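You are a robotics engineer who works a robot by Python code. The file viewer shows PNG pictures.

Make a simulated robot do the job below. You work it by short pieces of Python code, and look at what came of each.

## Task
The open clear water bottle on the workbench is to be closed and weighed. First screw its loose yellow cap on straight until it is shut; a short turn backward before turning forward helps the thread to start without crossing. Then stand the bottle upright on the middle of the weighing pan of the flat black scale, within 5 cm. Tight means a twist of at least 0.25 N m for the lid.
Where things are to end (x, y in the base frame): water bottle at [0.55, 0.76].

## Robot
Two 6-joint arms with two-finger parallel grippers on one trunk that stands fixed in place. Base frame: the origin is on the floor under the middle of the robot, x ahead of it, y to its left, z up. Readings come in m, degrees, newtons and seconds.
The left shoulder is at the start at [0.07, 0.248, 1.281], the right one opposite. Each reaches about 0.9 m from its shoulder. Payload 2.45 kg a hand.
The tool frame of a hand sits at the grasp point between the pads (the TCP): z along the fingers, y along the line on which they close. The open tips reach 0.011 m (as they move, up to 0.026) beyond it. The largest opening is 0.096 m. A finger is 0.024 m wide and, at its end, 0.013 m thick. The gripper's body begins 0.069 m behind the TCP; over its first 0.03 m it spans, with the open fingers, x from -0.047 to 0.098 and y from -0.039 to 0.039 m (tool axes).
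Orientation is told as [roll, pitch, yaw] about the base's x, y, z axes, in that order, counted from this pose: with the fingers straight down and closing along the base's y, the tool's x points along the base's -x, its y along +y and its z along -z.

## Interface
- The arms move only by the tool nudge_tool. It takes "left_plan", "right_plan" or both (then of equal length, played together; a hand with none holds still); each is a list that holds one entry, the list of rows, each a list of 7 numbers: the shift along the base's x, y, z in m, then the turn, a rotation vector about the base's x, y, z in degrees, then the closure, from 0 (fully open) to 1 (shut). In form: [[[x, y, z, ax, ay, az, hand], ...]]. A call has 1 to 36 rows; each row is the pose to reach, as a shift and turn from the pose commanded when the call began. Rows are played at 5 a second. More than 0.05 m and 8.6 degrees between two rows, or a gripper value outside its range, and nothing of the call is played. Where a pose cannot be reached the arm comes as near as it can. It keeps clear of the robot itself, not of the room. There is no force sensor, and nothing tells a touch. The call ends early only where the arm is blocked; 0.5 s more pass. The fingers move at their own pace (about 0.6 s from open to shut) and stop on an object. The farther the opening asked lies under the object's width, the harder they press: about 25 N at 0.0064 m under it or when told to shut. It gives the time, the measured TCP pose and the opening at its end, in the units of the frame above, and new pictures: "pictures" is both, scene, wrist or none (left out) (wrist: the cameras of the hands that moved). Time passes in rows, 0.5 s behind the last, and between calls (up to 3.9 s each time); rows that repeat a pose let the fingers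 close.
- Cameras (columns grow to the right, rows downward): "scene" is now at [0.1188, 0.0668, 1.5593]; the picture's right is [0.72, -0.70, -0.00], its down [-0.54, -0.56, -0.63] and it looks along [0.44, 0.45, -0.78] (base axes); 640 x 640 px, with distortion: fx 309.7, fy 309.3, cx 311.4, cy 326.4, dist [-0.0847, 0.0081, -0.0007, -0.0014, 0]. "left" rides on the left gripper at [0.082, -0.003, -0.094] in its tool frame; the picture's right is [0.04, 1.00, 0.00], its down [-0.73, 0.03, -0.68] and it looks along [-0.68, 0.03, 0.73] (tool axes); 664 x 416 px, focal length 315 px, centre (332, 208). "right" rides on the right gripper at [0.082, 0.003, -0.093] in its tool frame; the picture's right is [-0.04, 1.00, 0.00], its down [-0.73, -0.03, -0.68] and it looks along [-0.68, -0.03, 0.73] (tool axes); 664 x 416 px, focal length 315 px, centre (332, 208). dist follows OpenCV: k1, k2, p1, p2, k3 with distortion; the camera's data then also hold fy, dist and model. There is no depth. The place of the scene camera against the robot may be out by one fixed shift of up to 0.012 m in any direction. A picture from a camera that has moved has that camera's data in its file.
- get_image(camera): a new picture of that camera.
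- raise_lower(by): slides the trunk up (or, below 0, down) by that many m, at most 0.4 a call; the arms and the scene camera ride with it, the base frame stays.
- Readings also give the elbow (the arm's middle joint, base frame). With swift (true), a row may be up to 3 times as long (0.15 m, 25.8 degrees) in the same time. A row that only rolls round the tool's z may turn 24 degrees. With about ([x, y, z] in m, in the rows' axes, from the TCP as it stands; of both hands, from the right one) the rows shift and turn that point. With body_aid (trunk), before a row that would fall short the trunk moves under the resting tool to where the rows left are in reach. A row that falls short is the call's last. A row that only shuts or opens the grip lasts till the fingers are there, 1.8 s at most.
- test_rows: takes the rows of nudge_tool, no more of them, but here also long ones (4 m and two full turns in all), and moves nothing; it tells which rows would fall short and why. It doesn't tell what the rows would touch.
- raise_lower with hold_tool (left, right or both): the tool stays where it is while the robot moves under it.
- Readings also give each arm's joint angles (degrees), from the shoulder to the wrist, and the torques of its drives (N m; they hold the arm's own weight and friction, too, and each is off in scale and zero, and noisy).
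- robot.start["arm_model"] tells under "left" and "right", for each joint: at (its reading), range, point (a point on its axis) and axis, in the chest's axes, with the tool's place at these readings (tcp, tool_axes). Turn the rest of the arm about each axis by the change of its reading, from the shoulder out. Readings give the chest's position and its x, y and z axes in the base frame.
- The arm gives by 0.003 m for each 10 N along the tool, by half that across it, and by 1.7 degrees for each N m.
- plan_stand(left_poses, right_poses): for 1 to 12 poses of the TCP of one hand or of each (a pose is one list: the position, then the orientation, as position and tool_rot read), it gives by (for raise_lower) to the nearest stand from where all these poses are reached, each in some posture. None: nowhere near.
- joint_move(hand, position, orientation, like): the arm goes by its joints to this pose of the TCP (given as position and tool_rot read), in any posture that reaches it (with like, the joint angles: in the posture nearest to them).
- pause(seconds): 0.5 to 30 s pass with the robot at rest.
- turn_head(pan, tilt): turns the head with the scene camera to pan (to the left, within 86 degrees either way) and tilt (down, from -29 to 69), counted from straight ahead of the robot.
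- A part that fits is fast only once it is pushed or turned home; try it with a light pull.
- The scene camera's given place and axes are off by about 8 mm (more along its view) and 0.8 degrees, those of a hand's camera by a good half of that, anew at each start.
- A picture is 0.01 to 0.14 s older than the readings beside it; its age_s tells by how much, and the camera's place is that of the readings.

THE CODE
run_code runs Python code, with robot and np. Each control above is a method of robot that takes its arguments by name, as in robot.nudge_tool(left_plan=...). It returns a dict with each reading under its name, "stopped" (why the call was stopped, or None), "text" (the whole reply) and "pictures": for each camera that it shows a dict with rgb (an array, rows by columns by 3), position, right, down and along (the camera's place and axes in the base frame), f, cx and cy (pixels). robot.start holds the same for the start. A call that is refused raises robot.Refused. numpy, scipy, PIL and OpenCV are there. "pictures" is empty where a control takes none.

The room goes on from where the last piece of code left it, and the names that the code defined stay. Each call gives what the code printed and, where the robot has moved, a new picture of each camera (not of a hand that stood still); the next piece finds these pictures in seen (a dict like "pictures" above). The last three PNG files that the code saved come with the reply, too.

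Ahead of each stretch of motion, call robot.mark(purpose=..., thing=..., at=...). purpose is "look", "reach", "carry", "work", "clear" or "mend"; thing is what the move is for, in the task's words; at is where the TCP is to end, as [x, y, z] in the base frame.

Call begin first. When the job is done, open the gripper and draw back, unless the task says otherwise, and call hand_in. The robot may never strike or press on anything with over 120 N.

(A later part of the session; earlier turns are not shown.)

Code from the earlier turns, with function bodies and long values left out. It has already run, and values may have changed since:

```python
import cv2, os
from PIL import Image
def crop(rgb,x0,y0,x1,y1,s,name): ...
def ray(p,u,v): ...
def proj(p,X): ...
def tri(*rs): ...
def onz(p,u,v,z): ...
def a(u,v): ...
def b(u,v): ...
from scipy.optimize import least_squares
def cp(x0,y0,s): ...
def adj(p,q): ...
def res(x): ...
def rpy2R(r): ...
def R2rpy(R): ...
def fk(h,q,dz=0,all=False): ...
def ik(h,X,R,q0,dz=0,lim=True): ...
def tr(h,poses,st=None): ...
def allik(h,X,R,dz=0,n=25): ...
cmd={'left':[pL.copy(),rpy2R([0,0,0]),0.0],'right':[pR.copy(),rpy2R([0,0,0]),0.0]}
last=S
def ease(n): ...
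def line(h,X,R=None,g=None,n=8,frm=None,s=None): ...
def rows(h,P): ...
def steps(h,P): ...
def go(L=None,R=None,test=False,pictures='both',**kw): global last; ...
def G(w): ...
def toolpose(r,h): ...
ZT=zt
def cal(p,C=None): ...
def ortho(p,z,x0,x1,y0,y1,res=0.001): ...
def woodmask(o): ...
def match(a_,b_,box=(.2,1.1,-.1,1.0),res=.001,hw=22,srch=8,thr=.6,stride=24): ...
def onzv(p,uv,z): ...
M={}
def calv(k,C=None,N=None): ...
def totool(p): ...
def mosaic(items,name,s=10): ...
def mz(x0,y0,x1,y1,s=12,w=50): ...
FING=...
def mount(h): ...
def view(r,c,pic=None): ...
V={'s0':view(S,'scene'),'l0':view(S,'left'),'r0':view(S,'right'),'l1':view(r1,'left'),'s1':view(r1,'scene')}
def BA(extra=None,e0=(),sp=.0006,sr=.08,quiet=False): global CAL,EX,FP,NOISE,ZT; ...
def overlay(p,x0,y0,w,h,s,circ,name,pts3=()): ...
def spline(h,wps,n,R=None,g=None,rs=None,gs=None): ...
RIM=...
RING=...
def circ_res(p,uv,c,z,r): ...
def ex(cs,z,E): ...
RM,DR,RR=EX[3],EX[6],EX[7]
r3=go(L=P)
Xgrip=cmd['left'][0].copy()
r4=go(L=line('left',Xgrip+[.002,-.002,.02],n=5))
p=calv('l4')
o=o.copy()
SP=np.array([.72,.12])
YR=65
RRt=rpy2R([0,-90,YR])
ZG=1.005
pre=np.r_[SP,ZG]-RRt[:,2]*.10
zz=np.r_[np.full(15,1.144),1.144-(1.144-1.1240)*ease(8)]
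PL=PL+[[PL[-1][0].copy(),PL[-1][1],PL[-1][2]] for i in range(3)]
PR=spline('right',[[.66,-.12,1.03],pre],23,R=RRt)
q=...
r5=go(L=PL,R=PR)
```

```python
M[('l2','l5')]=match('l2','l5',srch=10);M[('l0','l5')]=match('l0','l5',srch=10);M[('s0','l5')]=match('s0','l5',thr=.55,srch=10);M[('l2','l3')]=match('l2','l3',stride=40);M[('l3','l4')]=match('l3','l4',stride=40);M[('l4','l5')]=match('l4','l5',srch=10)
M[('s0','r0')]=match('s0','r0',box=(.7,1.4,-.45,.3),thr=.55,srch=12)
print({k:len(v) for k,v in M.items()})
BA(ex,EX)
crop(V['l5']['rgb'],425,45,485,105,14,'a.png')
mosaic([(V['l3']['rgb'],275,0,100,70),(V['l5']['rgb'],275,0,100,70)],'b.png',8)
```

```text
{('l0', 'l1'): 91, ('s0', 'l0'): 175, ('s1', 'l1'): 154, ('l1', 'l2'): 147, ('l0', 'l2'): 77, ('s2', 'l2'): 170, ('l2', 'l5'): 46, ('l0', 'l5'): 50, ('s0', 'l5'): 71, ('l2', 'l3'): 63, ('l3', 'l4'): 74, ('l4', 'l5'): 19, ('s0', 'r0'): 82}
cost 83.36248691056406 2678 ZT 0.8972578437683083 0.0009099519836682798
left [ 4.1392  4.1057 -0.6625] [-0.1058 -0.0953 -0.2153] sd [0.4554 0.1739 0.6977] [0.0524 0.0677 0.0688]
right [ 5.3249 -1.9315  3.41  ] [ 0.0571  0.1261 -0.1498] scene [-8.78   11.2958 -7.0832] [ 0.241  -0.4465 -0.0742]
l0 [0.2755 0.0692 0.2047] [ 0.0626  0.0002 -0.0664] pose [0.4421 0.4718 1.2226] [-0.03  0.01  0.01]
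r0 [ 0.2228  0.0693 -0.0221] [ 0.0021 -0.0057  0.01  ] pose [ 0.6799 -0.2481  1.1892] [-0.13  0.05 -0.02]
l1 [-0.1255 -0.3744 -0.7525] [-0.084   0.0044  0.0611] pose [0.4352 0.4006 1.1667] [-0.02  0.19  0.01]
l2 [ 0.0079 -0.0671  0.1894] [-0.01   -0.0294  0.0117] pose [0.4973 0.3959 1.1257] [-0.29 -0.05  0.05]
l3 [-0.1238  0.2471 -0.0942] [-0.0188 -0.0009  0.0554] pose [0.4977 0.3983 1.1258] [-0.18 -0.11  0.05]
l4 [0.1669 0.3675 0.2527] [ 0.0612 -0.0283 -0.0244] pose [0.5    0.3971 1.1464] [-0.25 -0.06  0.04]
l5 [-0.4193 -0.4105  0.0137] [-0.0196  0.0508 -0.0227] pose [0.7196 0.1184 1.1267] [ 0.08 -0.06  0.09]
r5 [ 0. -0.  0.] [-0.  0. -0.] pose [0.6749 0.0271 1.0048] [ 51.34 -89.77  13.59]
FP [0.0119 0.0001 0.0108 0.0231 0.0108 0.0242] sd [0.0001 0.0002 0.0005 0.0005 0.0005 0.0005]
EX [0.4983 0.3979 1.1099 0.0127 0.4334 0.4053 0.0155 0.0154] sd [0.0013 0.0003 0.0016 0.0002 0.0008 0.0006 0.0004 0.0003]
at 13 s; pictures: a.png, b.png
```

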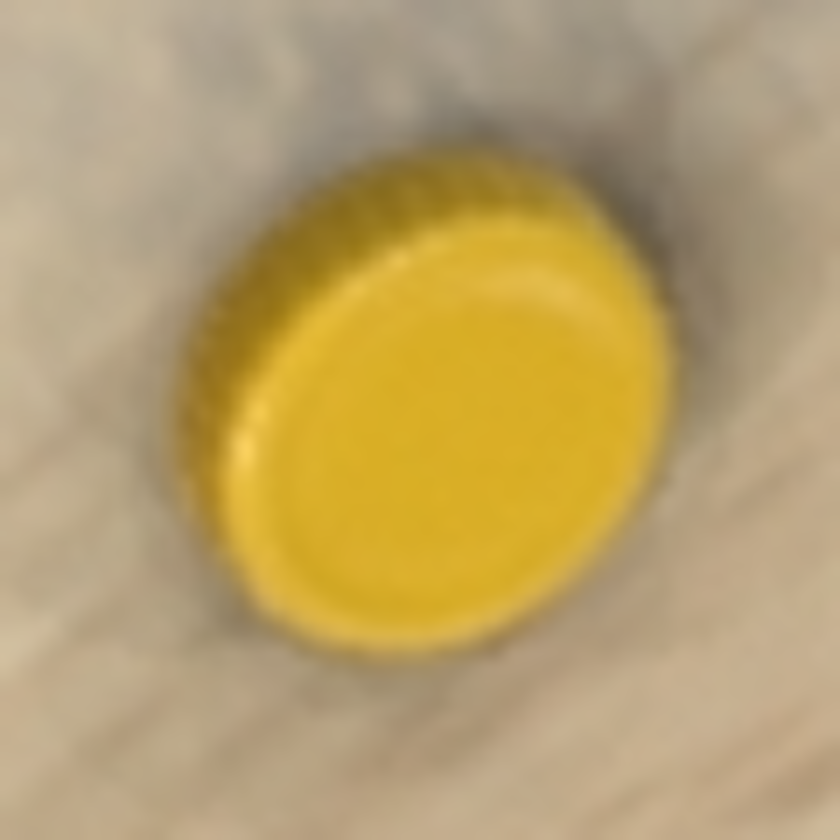

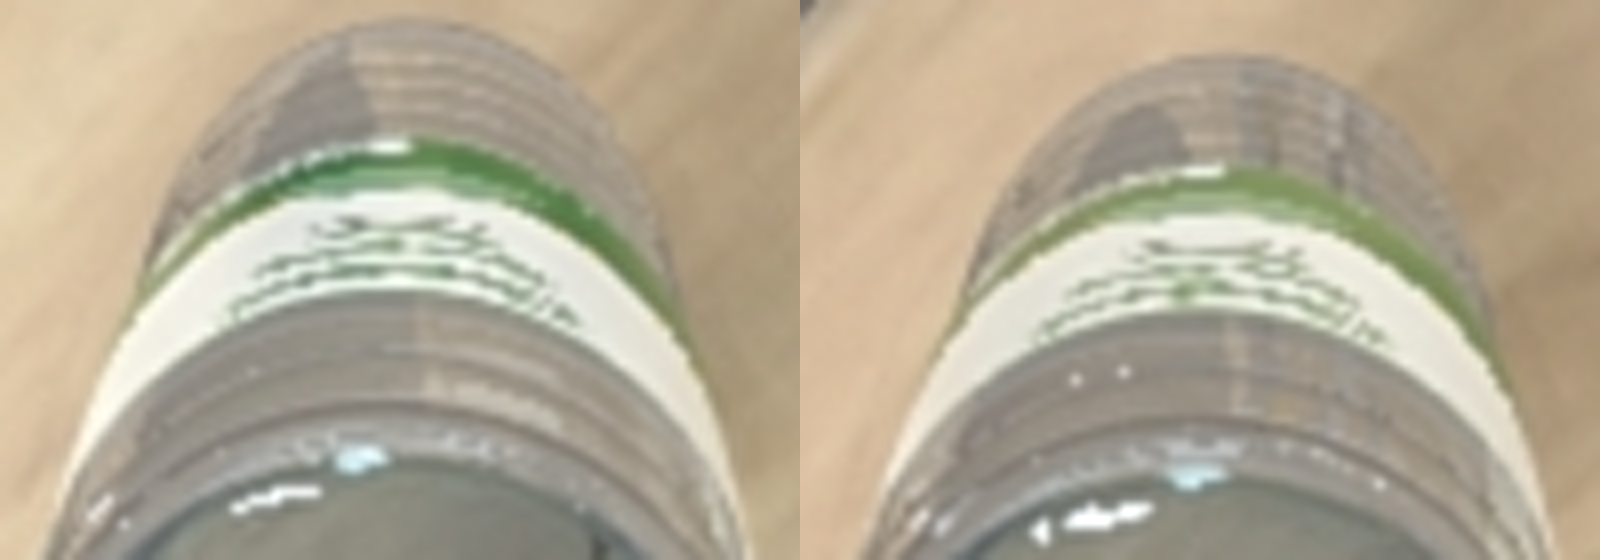

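```python
g8=cp(275,0,8)
d3=onz(calv('l3'),*g8(410,17),ZT+.005)-calv('l3')['T'][0];d5=onz(calv('l5'),*g8(430,53),ZT+.005)-calv('l5')['T'][0]
print('base shift',d5-d3)
k14=cp(425,45,14)
CAPB={'l5':[k14(*p) for p in [(172,420),(200,320),(270,230),(370,165),(460,147),(540,165)]]}
CAPT={'l5':[k14(*p) for p in [(676,370),(655,480),(590,570),(500,637),(400,662),(310,642),(250,590)]]}
def fitcap(x):return np.concatenate([circ_res(calv(k),CAPB[k],x[:2],ZT+.0003,x[2]) for k in CAPB]+[circ_res(calv(k),CAPT[k],x[:2],ZT+x[3],x[2]-.0003) for k in CAPT])
s=least_squares(fitcap,[.74,.24,.015,.012],x_scale=.001);print(s.x,s.cost);CAP=s.x
# bottle seen from the right hand
pr=calv('r5');f4=cp(232,0,4)
X5,R5=calv('l5')['T'];mouth=X5+R5@np.array([0.0,0,.0158]);print('mouth',mouth)
overlay(pr,252,0,160,250,5,[(mouth-[0,0,DR],RR),([*(mouth[:2]+(d5-d3)[:2]*.5),1.01],.0325),([*(mouth[:2]+(d5-d3)[:2]*.75),.955],.0325)],'a.png')
```

```text
base shift [ 0.0032  0.0033 -0.0009]
[0.7426 0.2462 0.0156 0.0127] 0.20313725327485044
mouth [0.7196 0.1184 1.1109]
at 13 s; pictures: a.png
```

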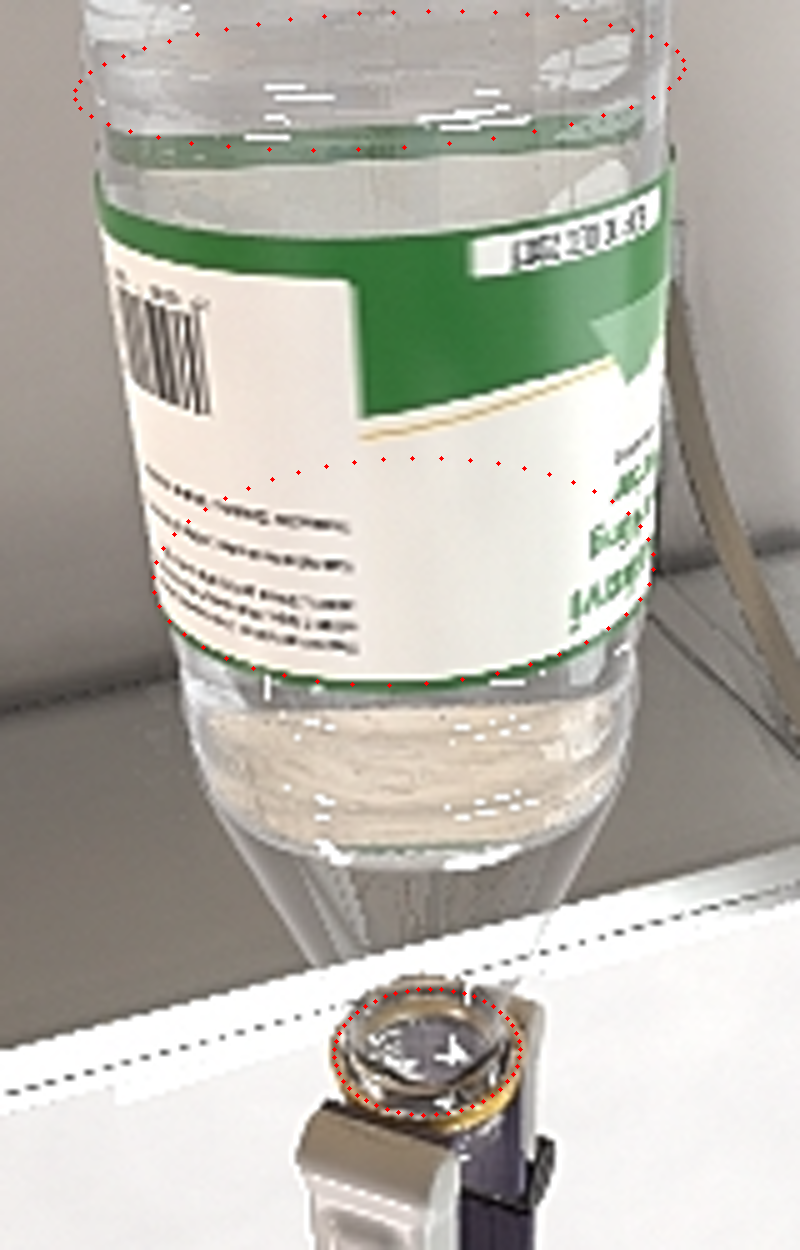

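```python
X=cmd['left'][0].copy();Rr=cmd['left'][1];sh=np.array([.0032,.0033,-.001])
P0=[[X+sh*.6,Rr,G(.015)],[X+sh,Rr,G(.015)],[X+sh,Rr,G(.026)],[X+sh,Rr,G(.04)],[X+sh+[0,0,.002],Rr,G(.05)]]
BP=mouth[:2]+sh[:2];print(BP)
OFFL=np.array([-.0015,-.002,.002])
keep=cmd['left'];cmd['left']=P0[-1]
capX=np.array([CAP[0],CAP[1],.952])-OFFL
PL=spline('left',[[*P0[-1][0][:2],1.22],[.735,.25,1.22],[capX[0],capX[1]+.01,1.12],[*capX[:2],1.03],capX],17)
cmd['left']=keep
OFFR=np.array([-.003,-.002,0])
gR=np.r_[BP,ZG]-RRt[:,2]*.004-OFFR
PR=[cmd['right']]*5+line('right',gR,g=G(.088),n=10)
print(np.array([p_[0] for p_ in PL]))
go(L=P0+PL,R=PR,test=True)
```

```text
[0.7228 0.1217]
[[0.7242 0.1244 1.1281]
 [0.7243 0.1252 1.1371]
 [0.7246 0.1288 1.1514]
 [0.7256 0.1387 1.1685]
 [0.7276 0.1583 1.1827]
 [0.7309 0.1858 1.1845]
 [0.7347 0.2122 1.1697]
 [0.738  0.2308 1.1434]
 [0.7404 0.2418 1.1123]
 [0.7421 0.2472 1.0803]
 [0.7432 0.2492 1.0495]
 [0.7437 0.2495 1.0213]
 [0.744  0.249  0.9968]
 [0.7441 0.2486 0.9769]
 [0.7441 0.2483 0.9621]
 [0.7441 0.2482 0.9531]
 [0.7441 0.2482 0.95  ]]
left 22 (np.float64(0.03306014742208669), np.float64(0.0))
right 22 (np.float64(0.015741502908684674), np.float64(0.0))
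every row is in reach
at 13 s; pictures: scene
```

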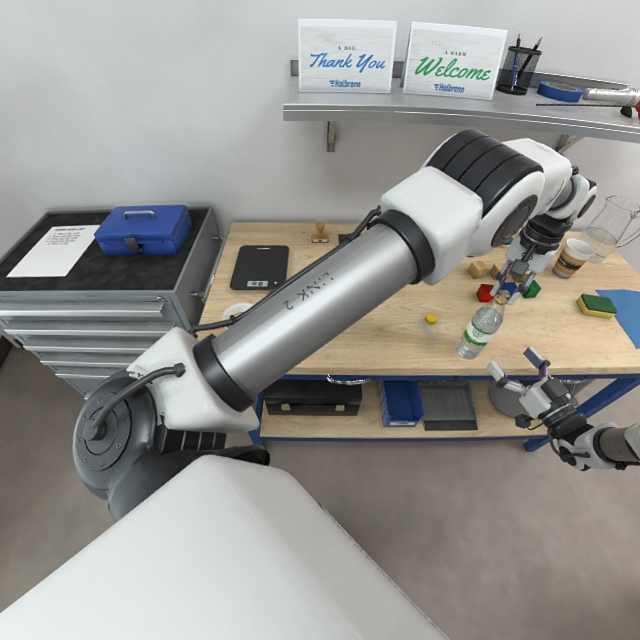

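```python
robot.mark(purpose='clear',thing='water bottle',at=[float(v) for v in P0[-1][0]])
r6=go(L=P0)
V['l6']=view(r6,'left')
mosaic([(V['l2']['rgb'],262,0,120,215),(V['l6']['rgb'],262,0,120,215)],'a.png',5)
crop(V['l6']['rgb'],282,122,362,207,12,'b.png')
```

```text
time_s: 14.8
left_position: [0.7232, 0.1225, 1.1265]
left_tool_rot: [-0.1, 0.1, 0.1]
left_width: 0.0494
left_joint angles: [115.2, -11.6, 0.0, 43.7, 5.4, -70.9, 8.9]
left_joint torques: [25.27, 1.62, 0.15, -8.07, 0.09, -0.13, 0.12]
left_elbow: [0.4149, 0.1726, 1.406]
right_position: [0.6739, 0.027, 1.0046]
right_tool_rot: [49.1, -89.8, 16.0]
right_width: 0.0961
right_joint angles: [95.8, -10.5, 0.0, 74.3, 123.8, -78.6, -161.9]
right_joint torques: [33.24, 2.91, -1.14, -5.21, 0.47, -1.18, 0.21]
right_elbow: [0.4428, -0.1777, 1.289]
left joints allow a turn about the tool's z of: [180.0, -160.0]
trunk travel left (down, up): [-0.765, 0.075]
chest position: [0.0066, -0.0, 1.2806]
chest axes: [[1.0, 0.0, -0.0051], [0.0, 1.0, 0.0], [0.0051, 0.0, 1.0]]
head pan, tilt: [45.9, 50.9]
left meas-cmd mm [-1.  -1.8  1.5]
right meas-cmd mm [-3.8382 -2.3692 -0.4   ]
at 15 s; pictures: scene, right, left, a.png, b.png
```

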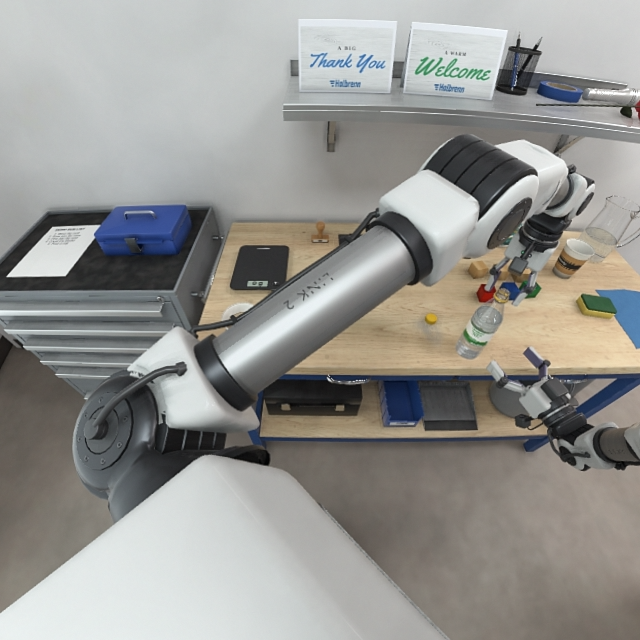

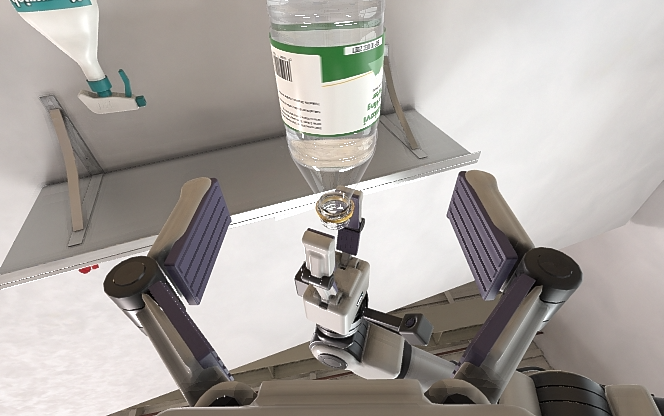

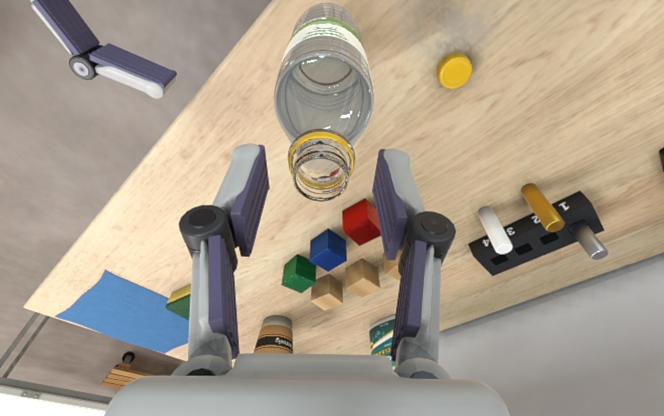

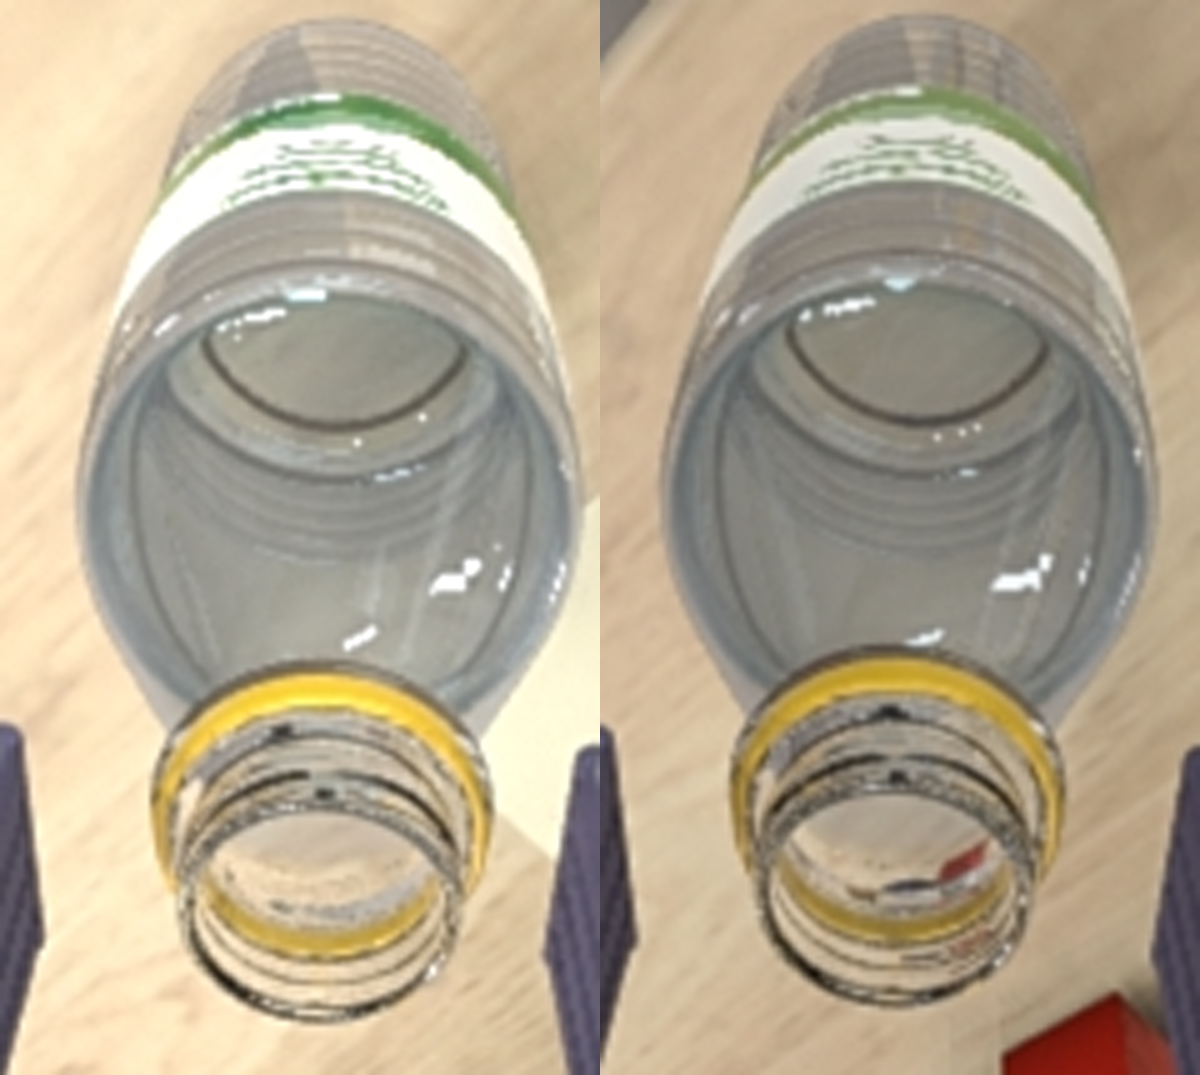

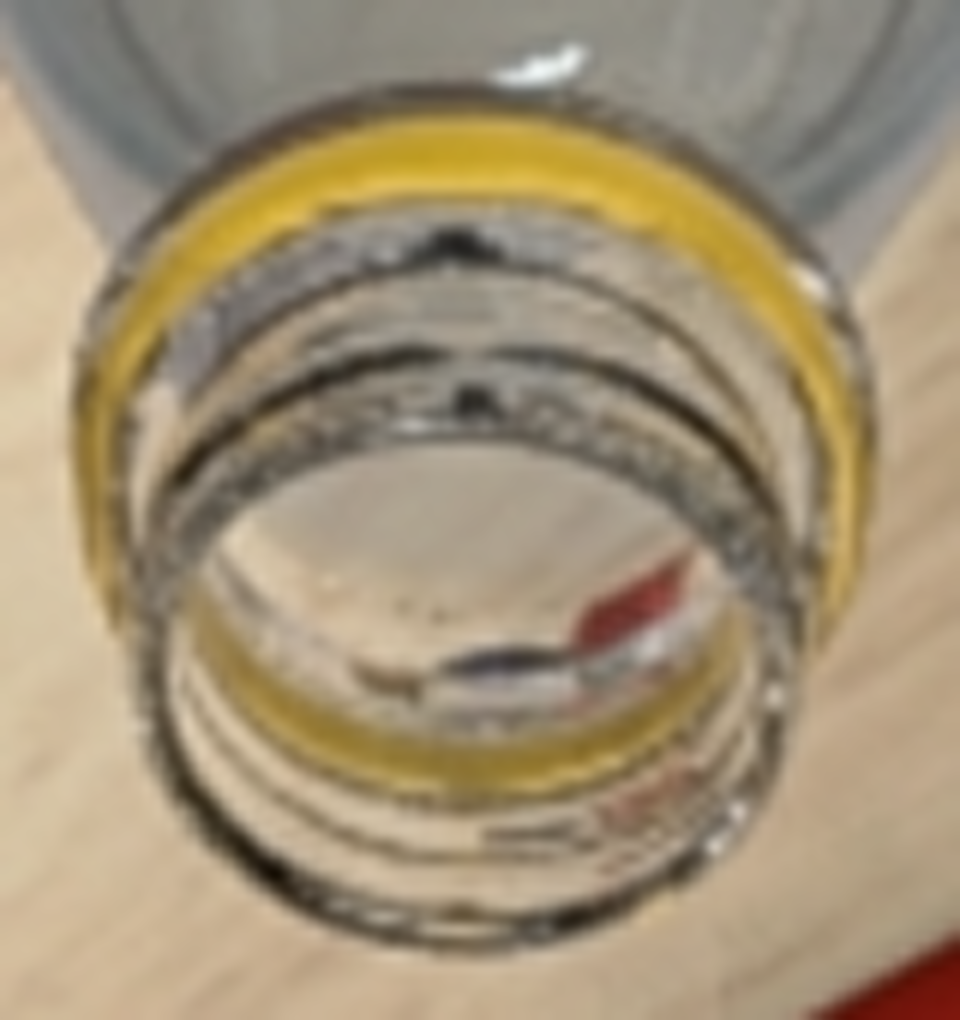

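```python
V['r6']=view(r6,'right')
PL=spline('left',[[*cmd['left'][0][:2],1.20],[.735,.25,1.20],[capX[0],capX[1]+.01,1.12],[*capX[:2],1.03],capX],16)
print(np.array([p_[0] for p_ in PL[:9]]))
PR=line('right',gR,g=G(.088),n=12)
robot.mark(purpose='reach',thing='yellow cap',at=[.743,.246,.925])
r7=go(L=PL,R=PR)
V['l7']=view(r7,'left');V['r7']=view(r7,'right');V['s7']=view(r7,'scene')
crop(V['l7']['rgb'],252,80,392,220,7,'a.png')
```

```text
Traceback (most recent call last):
  File "code26", line 2, in <module>
    V['r6']=view(r6,'right')
            ~~~~^^^^^^^^^^^^
  File "code14", line 13, in view
    p=dict(pic or r['pictures'][c]);p['cam']=c
                  ~~~~~~~~~~~~~^^^
KeyError: 'right'
at 15 s; pictures: none, as the robot has not moved
```

```python
V['r6']=view(r6,'right',robot.get_image(camera='right')['pictures']['right'])
PL=spline('left',[[*cmd['left'][0][:2],1.20],[.735,.25,1.20],[capX[0],capX[1]+.01,1.12],[*capX[:2],1.03],capX],16)
A_=np.array([p_[0] for p_ in PL]);print(A_[:9])
assert all(p_[2]>1.146 for p_ in A_ if .134<p_[1]<.2)
PR=line('right',gR,g=G(.088),n=12)
robot.mark(purpose='reach',thing='yellow cap',at=[.743,.246,.925])
r7=go(L=PL,R=PR)
V['l7']=view(r7,'left');V['r7']=view(r7,'right');V['s7']=view(r7,'scene')
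crop(V['l7']['rgb'],252,80,392,220,7,'a.png')
```

```text
[[0.7242 0.1244 1.1282]
 [0.7243 0.1259 1.1377]
 [0.7249 0.1322 1.1518]
 [0.7265 0.1475 1.1658]
 [0.7292 0.1717 1.1725]
 [0.7328 0.1996 1.1662]
 [0.7366 0.2233 1.1461]
 [0.7396 0.2384 1.1172]
 [0.7417 0.246  1.0854]]
time_s: 19.1
left_position: [0.742, 0.2485, 0.9524]
left_tool_rot: [0.0, 0.1, 0.1]
left_width: 0.0494
left_joint angles: [95.1, -0.1, 0.0, 33.5, 0.0, -61.5, 0.1]
left_joint torques: [25.69, -0.28, -0.04, -7.38, 0.11, -0.13, 0.14]
left_elbow: [0.4443, 0.2478, 1.2809]
right_position: [0.7214, 0.1187, 1.0058]
right_tool_rot: [51.4, -89.7, 13.2]
right_width: 0.0887
right_joint angles: [88.5, -17.6, 0.0, 51.8, 126.4, -65.7, -151.5]
right_joint torques: [34.06, 0.75, -1.35, -8.51, 0.49, -1.01, 0.27]
right_elbow: [0.4256, -0.1335, 1.2392]
left joints allow a turn about the tool's z of: [170.0, -170.0]
right joints allow a turn about the tool's z of: [320.0, -20.0]
trunk travel left (down, up): [-0.765, 0.075]
chest position: [0.0066, 0.0012, 1.2795]
chest axes: [[1.0, 0.0, -0.0051], [0.0, 1.0, -0.0008], [0.0051, 0.0008, 1.0]]
head pan, tilt: [45.9, 50.9]
left meas-cmd mm [-2.1364  0.2966  2.4   ]
right meas-cmd mm [-2.7    -1.3905  0.8   ]
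at 19 s; pictures: scene, right, left, a.png
```

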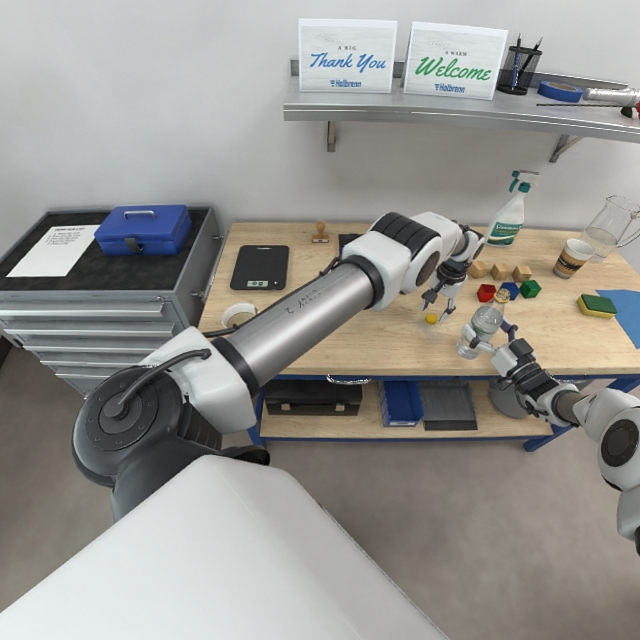

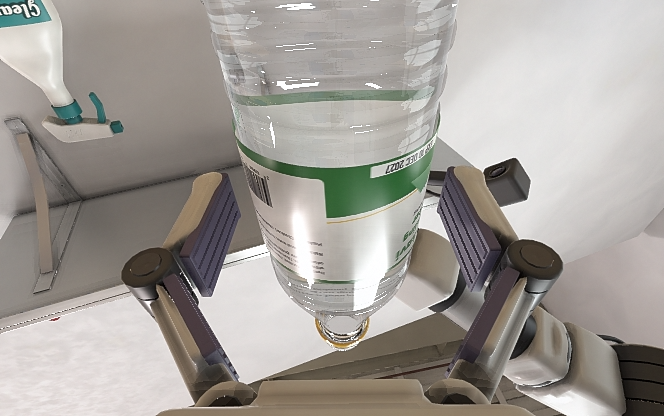

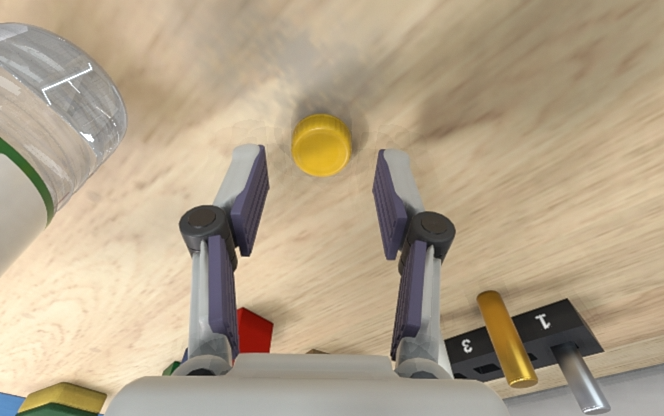

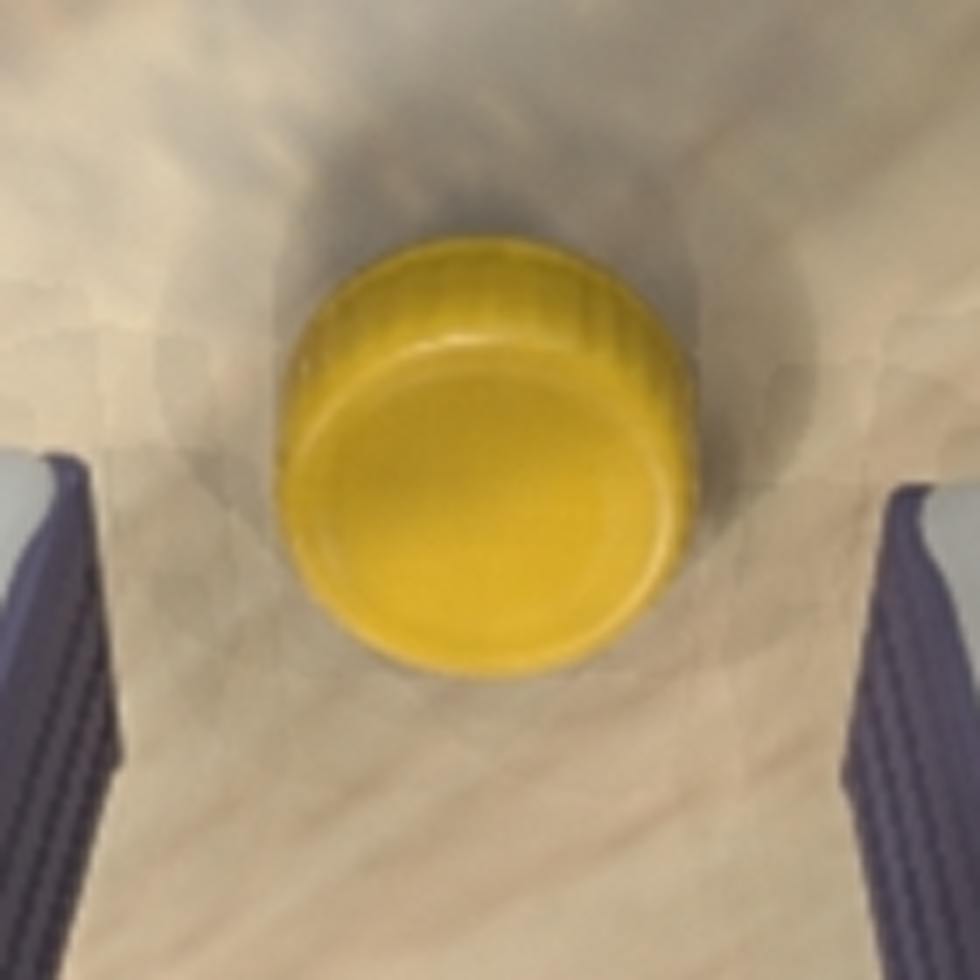

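```python
M[('l5','l6')]=match('l5','l6',stride=36);M[('l2','l6')]=match('l2','l6');M[('l6','l7')]=match('l6','l7',box=(.6,1.0,.0,.5),res=.0008,stride=20);M[('l2','l7')]=match('l2','l7',box=(.6,1.0,.0,.5),stride=20)
print({k:len(v) for k,v in M.items()})
k7=cp(252,80,7);e6=cp(282,122,12)
CAPB['l7']=[k7(*p) for p in [(490,235),(400,252),(330,305),(288,390),(580,255),(650,315),(690,400)]]
CAPT['l7']=[k7(*p) for p in [(276,490),(300,580),(370,648),(480,680),(590,655),(665,590),(696,505)]]
RIM['l6']=[e6(*p) for p in [(132,670),(152,770),(222,866),(330,930),(465,953),(600,928),(720,858),(785,765),(805,670),(465,412)]]
RING['l6']=[e6(*p) for p in [(470,112),(320,140),(190,228),(103,350),(630,143),(765,243),(848,380)]]
BC={'l0':4,'l1':0,'l2':0,'l6':12}
def ex(cs,z,E):
    r=[]
    for k in RIM:
        c=E[BC[k]:BC[k]+2]
        r+=[circ_res(cs[k],RIM[k],c,E[2],E[3]),circ_res(cs[k],RING[k],c,E[2]-E[6],E[7])]
    for k in CAPB:r+=[circ_res(cs[k],CAPB[k],E[8:10],z+.0003,E[10]),circ_res(cs[k],CAPT[k],E[8:10],z+E[11],E[10]-.0003)]
    return r
BA(ex,np.r_[EX[:8],CAP,BP])
CAP=EX[8:12].copy();BP=EX[12:14].copy()
X,R=calv('l7')['T'];print('cap bottom in tool',R.T@(np.r_[CAP[:2],ZT]-X))
pr=calv('r7');X,R=pr['T'];print('bottle in right tool',R.T@(np.r_[BP,X[2]]-X))
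overlay(pr,210,100,260,270,4,[([*BP,EX[2]-EX[6]],EX[7]),([*BP,1.01],.0325),([*BP,.963],.0325)],'a.png')
```

```text
{('l0', 'l1'): 91, ('s0', 'l0'): 175, ('s1', 'l1'): 154, ('l1', 'l2'): 147, ('l0', 'l2'): 77, ('s2', 'l2'): 170, ('l2', 'l5'): 46, ('l0', 'l5'): 50, ('s0', 'l5'): 71, ('l2', 'l3'): 63, ('l3', 'l4'): 74, ('l4', 'l5'): 19, ('s0', 'r0'): 82, ('l5', 'l6'): 22, ('l2', 'l6'): 33, ('l6', 'l7'): 54, ('l2', 'l7'): 42}
cost 103.82232630667012 3048 ZT 0.8976262348008407 0.0008525644680120222
left [ 4.2315  4.0207 -0.5882] [-0.1114 -0.1387 -0.2608] sd [0.4586 0.1591 0.6922] [0.0464 0.0622 0.0655]
right [ 5.4246 -2.0878  3.4877] [ 0.0096  0.0655 -0.188 ] scene [-8.6155 11.5322 -7.4122] [ 0.2363 -0.4855 -0.0363]
l0 [0.2834 0.1166 0.1283] [ 0.0676 -0.002  -0.0551] pose [0.4421 0.4719 1.2226] [-0.02  0.    0.02]
r0 [0.4246 0.2647 0.0038] [ 0.0073 -0.0104  0.0132] pose [ 0.6801 -0.2479  1.1892] [-0.13  0.04 -0.01]
l1 [-0.0649 -0.2576 -0.88  ] [-0.0769 -0.0086  0.0674] pose [0.4352 0.4008 1.1666] [-0.01  0.18  0.01]
l2 [0.0919 0.1149 0.1626] [-0.0034 -0.0394  0.0192] pose [0.4974 0.396  1.1257] [-0.28 -0.06  0.05]
l3 [-0.0482  0.3851 -0.0828] [-0.01   -0.0063  0.0653] pose [0.4978 0.3985 1.1258] [-0.18 -0.11  0.06]
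l4 [0.2173 0.4988 0.2632] [ 0.0708 -0.0334 -0.0153] pose [0.5    0.3973 1.1464] [-0.25 -0.06  0.05]
l5 [-0.2273  0.0926  0.1233] [-0.0108  0.0344 -0.0247] pose [0.7198 0.1189 1.1268] [ 0.09 -0.08  0.09]
r5 [0. 0. 0.] [-0. -0.  0.] pose [0.6749 0.0271 1.0048] [ 51.34 -89.77  13.59]
l6 [-0.0235 -1.2305  0.6851] [-0.0512  0.0092 -0.0204] pose [0.7236 0.122  1.1273] [-0.16  0.12  0.12]
r6 [0. 0. 0.] [ 0.  0. -0.] pose [0.6748 0.0271 1.0049] [ 56.27 -89.78   8.76]
l7 [-0.9644 -1.2003 -0.82  ] [-0.0044  0.0349  0.0166] pose [0.741  0.2475 0.9515] [-0.04  0.12  0.1 ]
r7 [0. 0. 0.] [ 0. -0. -0.] pose [0.7216 0.1178 1.0059] [ 57.29 -89.67   7.38]
FP [0.0119 0.0001 0.0108 0.0232 0.0107 0.0242] sd [0.0001 0.0002 0.0005 0.0005 0.0005 0.0005]
EX [0.4983 0.3981 1.1099 0.0126 0.4336 0.4054 0.0157 0.0153 0.7429 0.2469 0.0155 0.0121 0.724  0.1217] sd [0.0013 0.0003 0.0015 0.0002 0.0008 0.0006 0.0004 0.0002 0.0007 0.0004 0.0001 0.0006 0.0012 0.0006]
cap bottom in tool [-0.002  -0.0005  0.0539]
bottle in right tool [-0.     -0.0005  0.0045]
at 19 s; pictures: a.png
```

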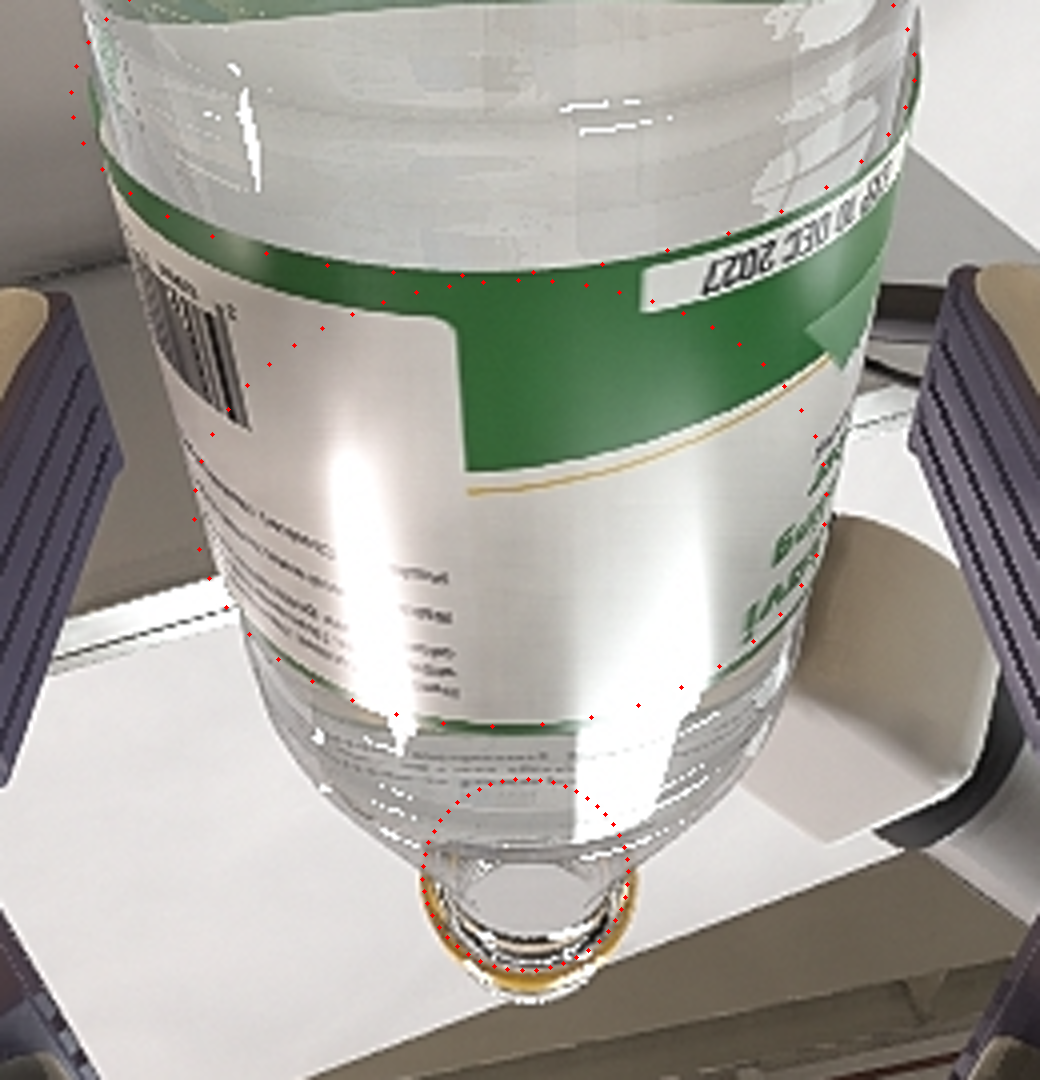

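```python
Xr,Rr_,_=cmd['right']
PR=[[Xr,Rr_,G(w)] for w in(.079,.071,.066,.060,.052,.052)]
PL=line('left',cmd['left'][0]+[.002,-.0007,-.0265],g=G(.042),n=6)
robot.mark(purpose='reach',thing='yellow cap',at=[.743,.247,.925])
r8=go(L=PL,R=PR)
V['l8']=view(r8,'left');V['r8']=view(r8,'right');V['s8']=view(r8,'scene')
crop(V['l8']['rgb'],252,100,392,240,7,'a.png')
mosaic([(V['r7']['rgb'],230,100,220,270),(V['r8']['rgb'],230,100,220,270)],'b.png',3)
```

```text
time_s: 21.4
left_position: [0.744, 0.247, 0.9251]
left_tool_rot: [0.2, 0.2, 0.0]
left_width: 0.0428
left_joint angles: [89.6, -0.2, 0.0, 26.1, -0.2, -63.3, 0.4]
left_joint torques: [26.14, -0.35, -0.05, -7.61, 0.06, -0.15, 0.09]
left_elbow: [0.4447, 0.2462, 1.2461]
right_position: [0.7213, 0.1187, 1.0055]
right_tool_rot: [-177.5, -90.0, -117.8]
right_width: 0.0611
right_joint angles: [88.2, -17.6, 0.0, 51.4, 126.5, -65.7, -151.7]
right_joint torques: [32.9, 1.48, -1.78, -6.08, 0.41, -0.73, 0.44]
right_elbow: [0.4261, -0.1339, 1.2399]
left joints allow a turn about the tool's z of: [170.0, -170.0]
right joints allow a turn about the tool's z of: [320.0, -20.0]
trunk travel left (down, up): [-0.765, 0.075]
chest position: [0.0063, 0.001, 1.2795]
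chest axes: [[1.0, 0.0, -0.0049], [0.0, 1.0, -0.0006], [0.0049, 0.0006, 1.0]]
head pan, tilt: [45.9, 50.9]
left meas-cmd mm [-2.1364 -0.5034  1.6   ]
right meas-cmd mm [-2.8    -1.3905  0.5   ]
at 21 s; pictures: scene, right, left, a.png, b.png
```

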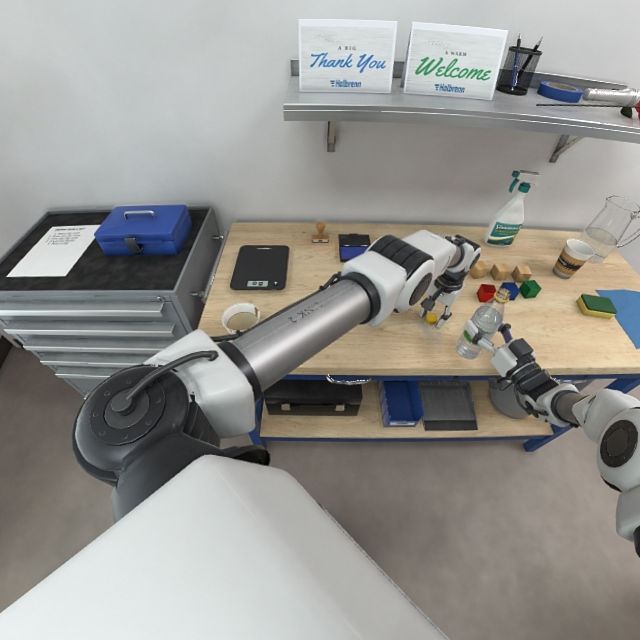

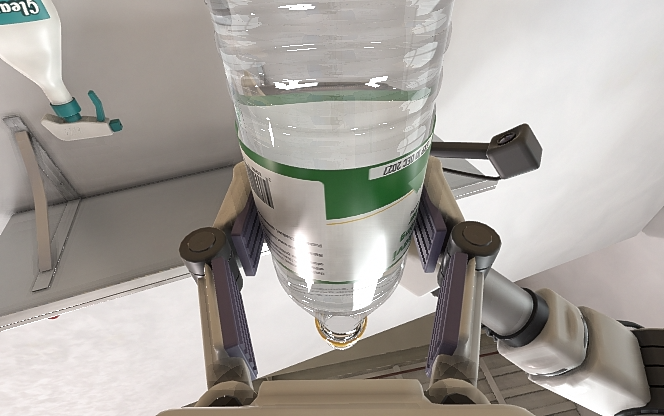

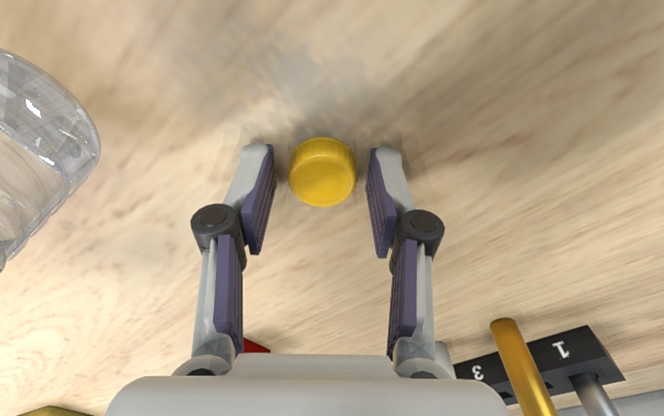

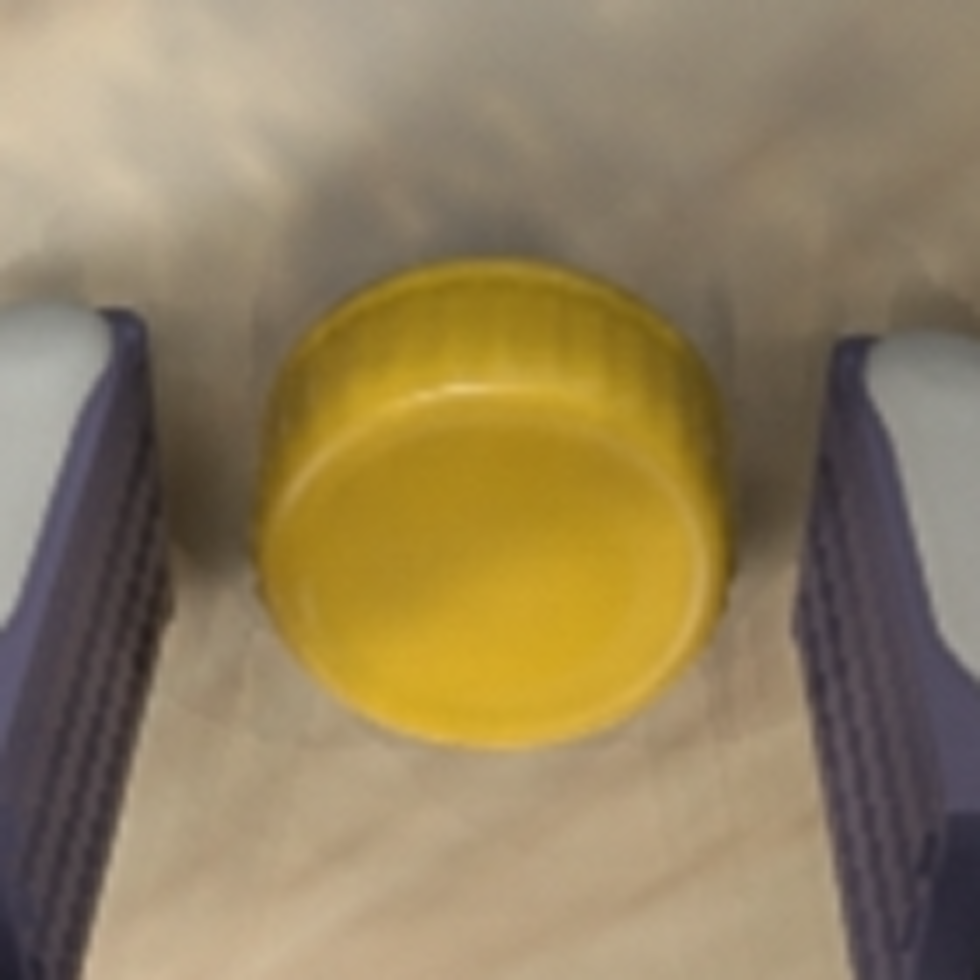

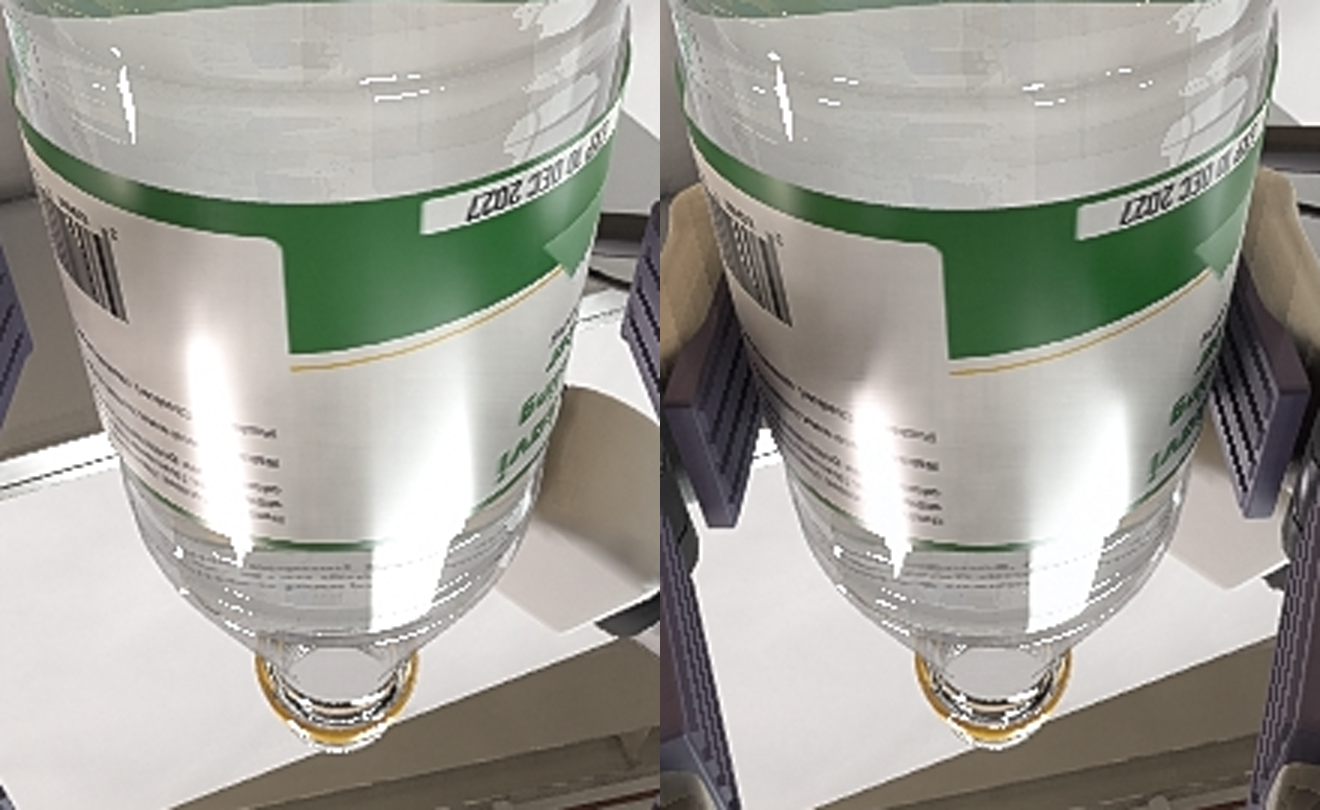

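```python
k8=cp(252,100,7)
CAPB['l8']=[k8(*p) for p in [(495,256),(400,272),(320,322),(270,405),(590,276),(670,330),(720,415)]]
CAPT['l8']=[k8(*p) for p in [(256,545),(280,635),(360,715),(495,752),(620,722),(700,648),(730,555)]]
M[('l7','l8')]=match('l7','l8',box=(.65,.95,.1,.45),res=.0005,stride=36,srch=10);print(len(M[('l7','l8')]))
FING.append(('l8',.0428,[k8(146,318),k8(176,610),k8(836,346),k8(792,628)]))
BA(ex,EX)
CAP=EX[8:12].copy()
X,R=calv('l8')['T'];print('cap bottom in tool',R.T@(np.r_[CAP[:2],ZT]-X))
overlay(calv('l8'),272,120,100,100,10,[([*CAP[:2],ZT],CAP[2]),([*CAP[:2],ZT+CAP[3]],CAP[2])],'a.png')
```

```text
83
cost 117.87046567052852 3248 ZT 0.8978929322342464 0.0007693274749216543
left [ 4.414   3.9737 -0.7399] [-0.1143 -0.1549 -0.278 ] sd [0.4111 0.1536 0.648 ] [0.0449 0.0583 0.0648]
right [ 5.5645 -2.1397  3.3521] [-0.0063  0.0518 -0.2009] scene [-8.7096 11.512  -7.2923] [ 0.2386 -0.4958 -0.0201]
l0 [0.2668 0.1568 0.143 ] [ 0.0708  0.0014 -0.052 ] pose [0.4421 0.4719 1.2226] [-0.02  0.01  0.02]
r0 [0.5172 0.3262 0.0161] [ 0.0079 -0.0144  0.0155] pose [ 0.6802 -0.2478  1.1892] [-0.13  0.04 -0.01]
l1 [-0.0483 -0.2059 -0.8641] [-0.074  -0.005   0.0697] pose [0.4353 0.4008 1.1666] [-0.01  0.18  0.02]
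l2 [0.1177 0.1917 0.1938] [-0.0005 -0.0358  0.0214] pose [0.4974 0.3961 1.1257] [-0.28 -0.05  0.06]
l3 [-0.0386  0.45   -0.0696] [-0.0058 -0.006   0.0677] pose [0.4978 0.3985 1.1258] [-0.17 -0.11  0.06]
l4 [0.2173 0.5629 0.2722] [ 0.0751 -0.0336 -0.0134] pose [0.5    0.3973 1.1464] [-0.24 -0.06  0.05]
l5 [-0.1667  0.2661  0.1437] [-0.0073  0.0283 -0.0283] pose [0.7198 0.1191 1.1268] [ 0.1  -0.08  0.09]
r5 [-0.  0. -0.] [-0. -0.  0.] pose [0.6749 0.0271 1.0048] [ 51.34 -89.77  13.59]
l6 [ 0.0582 -1.0375  0.7206] [-0.0502  0.0064 -0.026 ] pose [0.7237 0.1222 1.1274] [-0.16  0.12  0.11]
r6 [ 0. -0.  0.] [-0. -0. -0.] pose [0.6748 0.0271 1.0049] [ 56.27 -89.78   8.76]
l7 [-0.8203 -1.0006 -0.7271] [-0.0065  0.053   0.0149] pose [0.7412 0.2477 0.9516] [-0.05  0.14  0.1 ]
r7 [-0. -0. -0.] [ 0. -0.  0.] pose [0.7216 0.1178 1.0059] [ 57.29 -89.67   7.38]
l8 [-0.2641 -0.6801 -0.1294] [-0.0175 -0.0125  0.0086] pose [0.7434 0.2465 0.9252] [0.18 0.13 0.09]
r8 [-0. -0. -0.] [ 0.  0. -0.] pose [0.7214 0.1179 1.0057] [155.68 -89.95 -90.95]
FP [0.0119 0.0001 0.0108 0.0232 0.0107 0.0242 0.0252] sd [0.0001 0.0002 0.0005 0.0005 0.0005 0.0005 0.0006]
EX [0.4982 0.3981 1.1101 0.0126 0.4334 0.4054 0.0157 0.0153 0.7428 0.247  0.0153 0.0125 0.7239 0.1219] sd [0.0012 0.0003 0.0015 0.0002 0.0008 0.0006 0.0003 0.0002 0.0006 0.0004 0.0001 0.0004 0.0012 0.0006]
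cap bottom in tool [0.0006 0.0005 0.0273]
at 21 s; pictures: a.png
```

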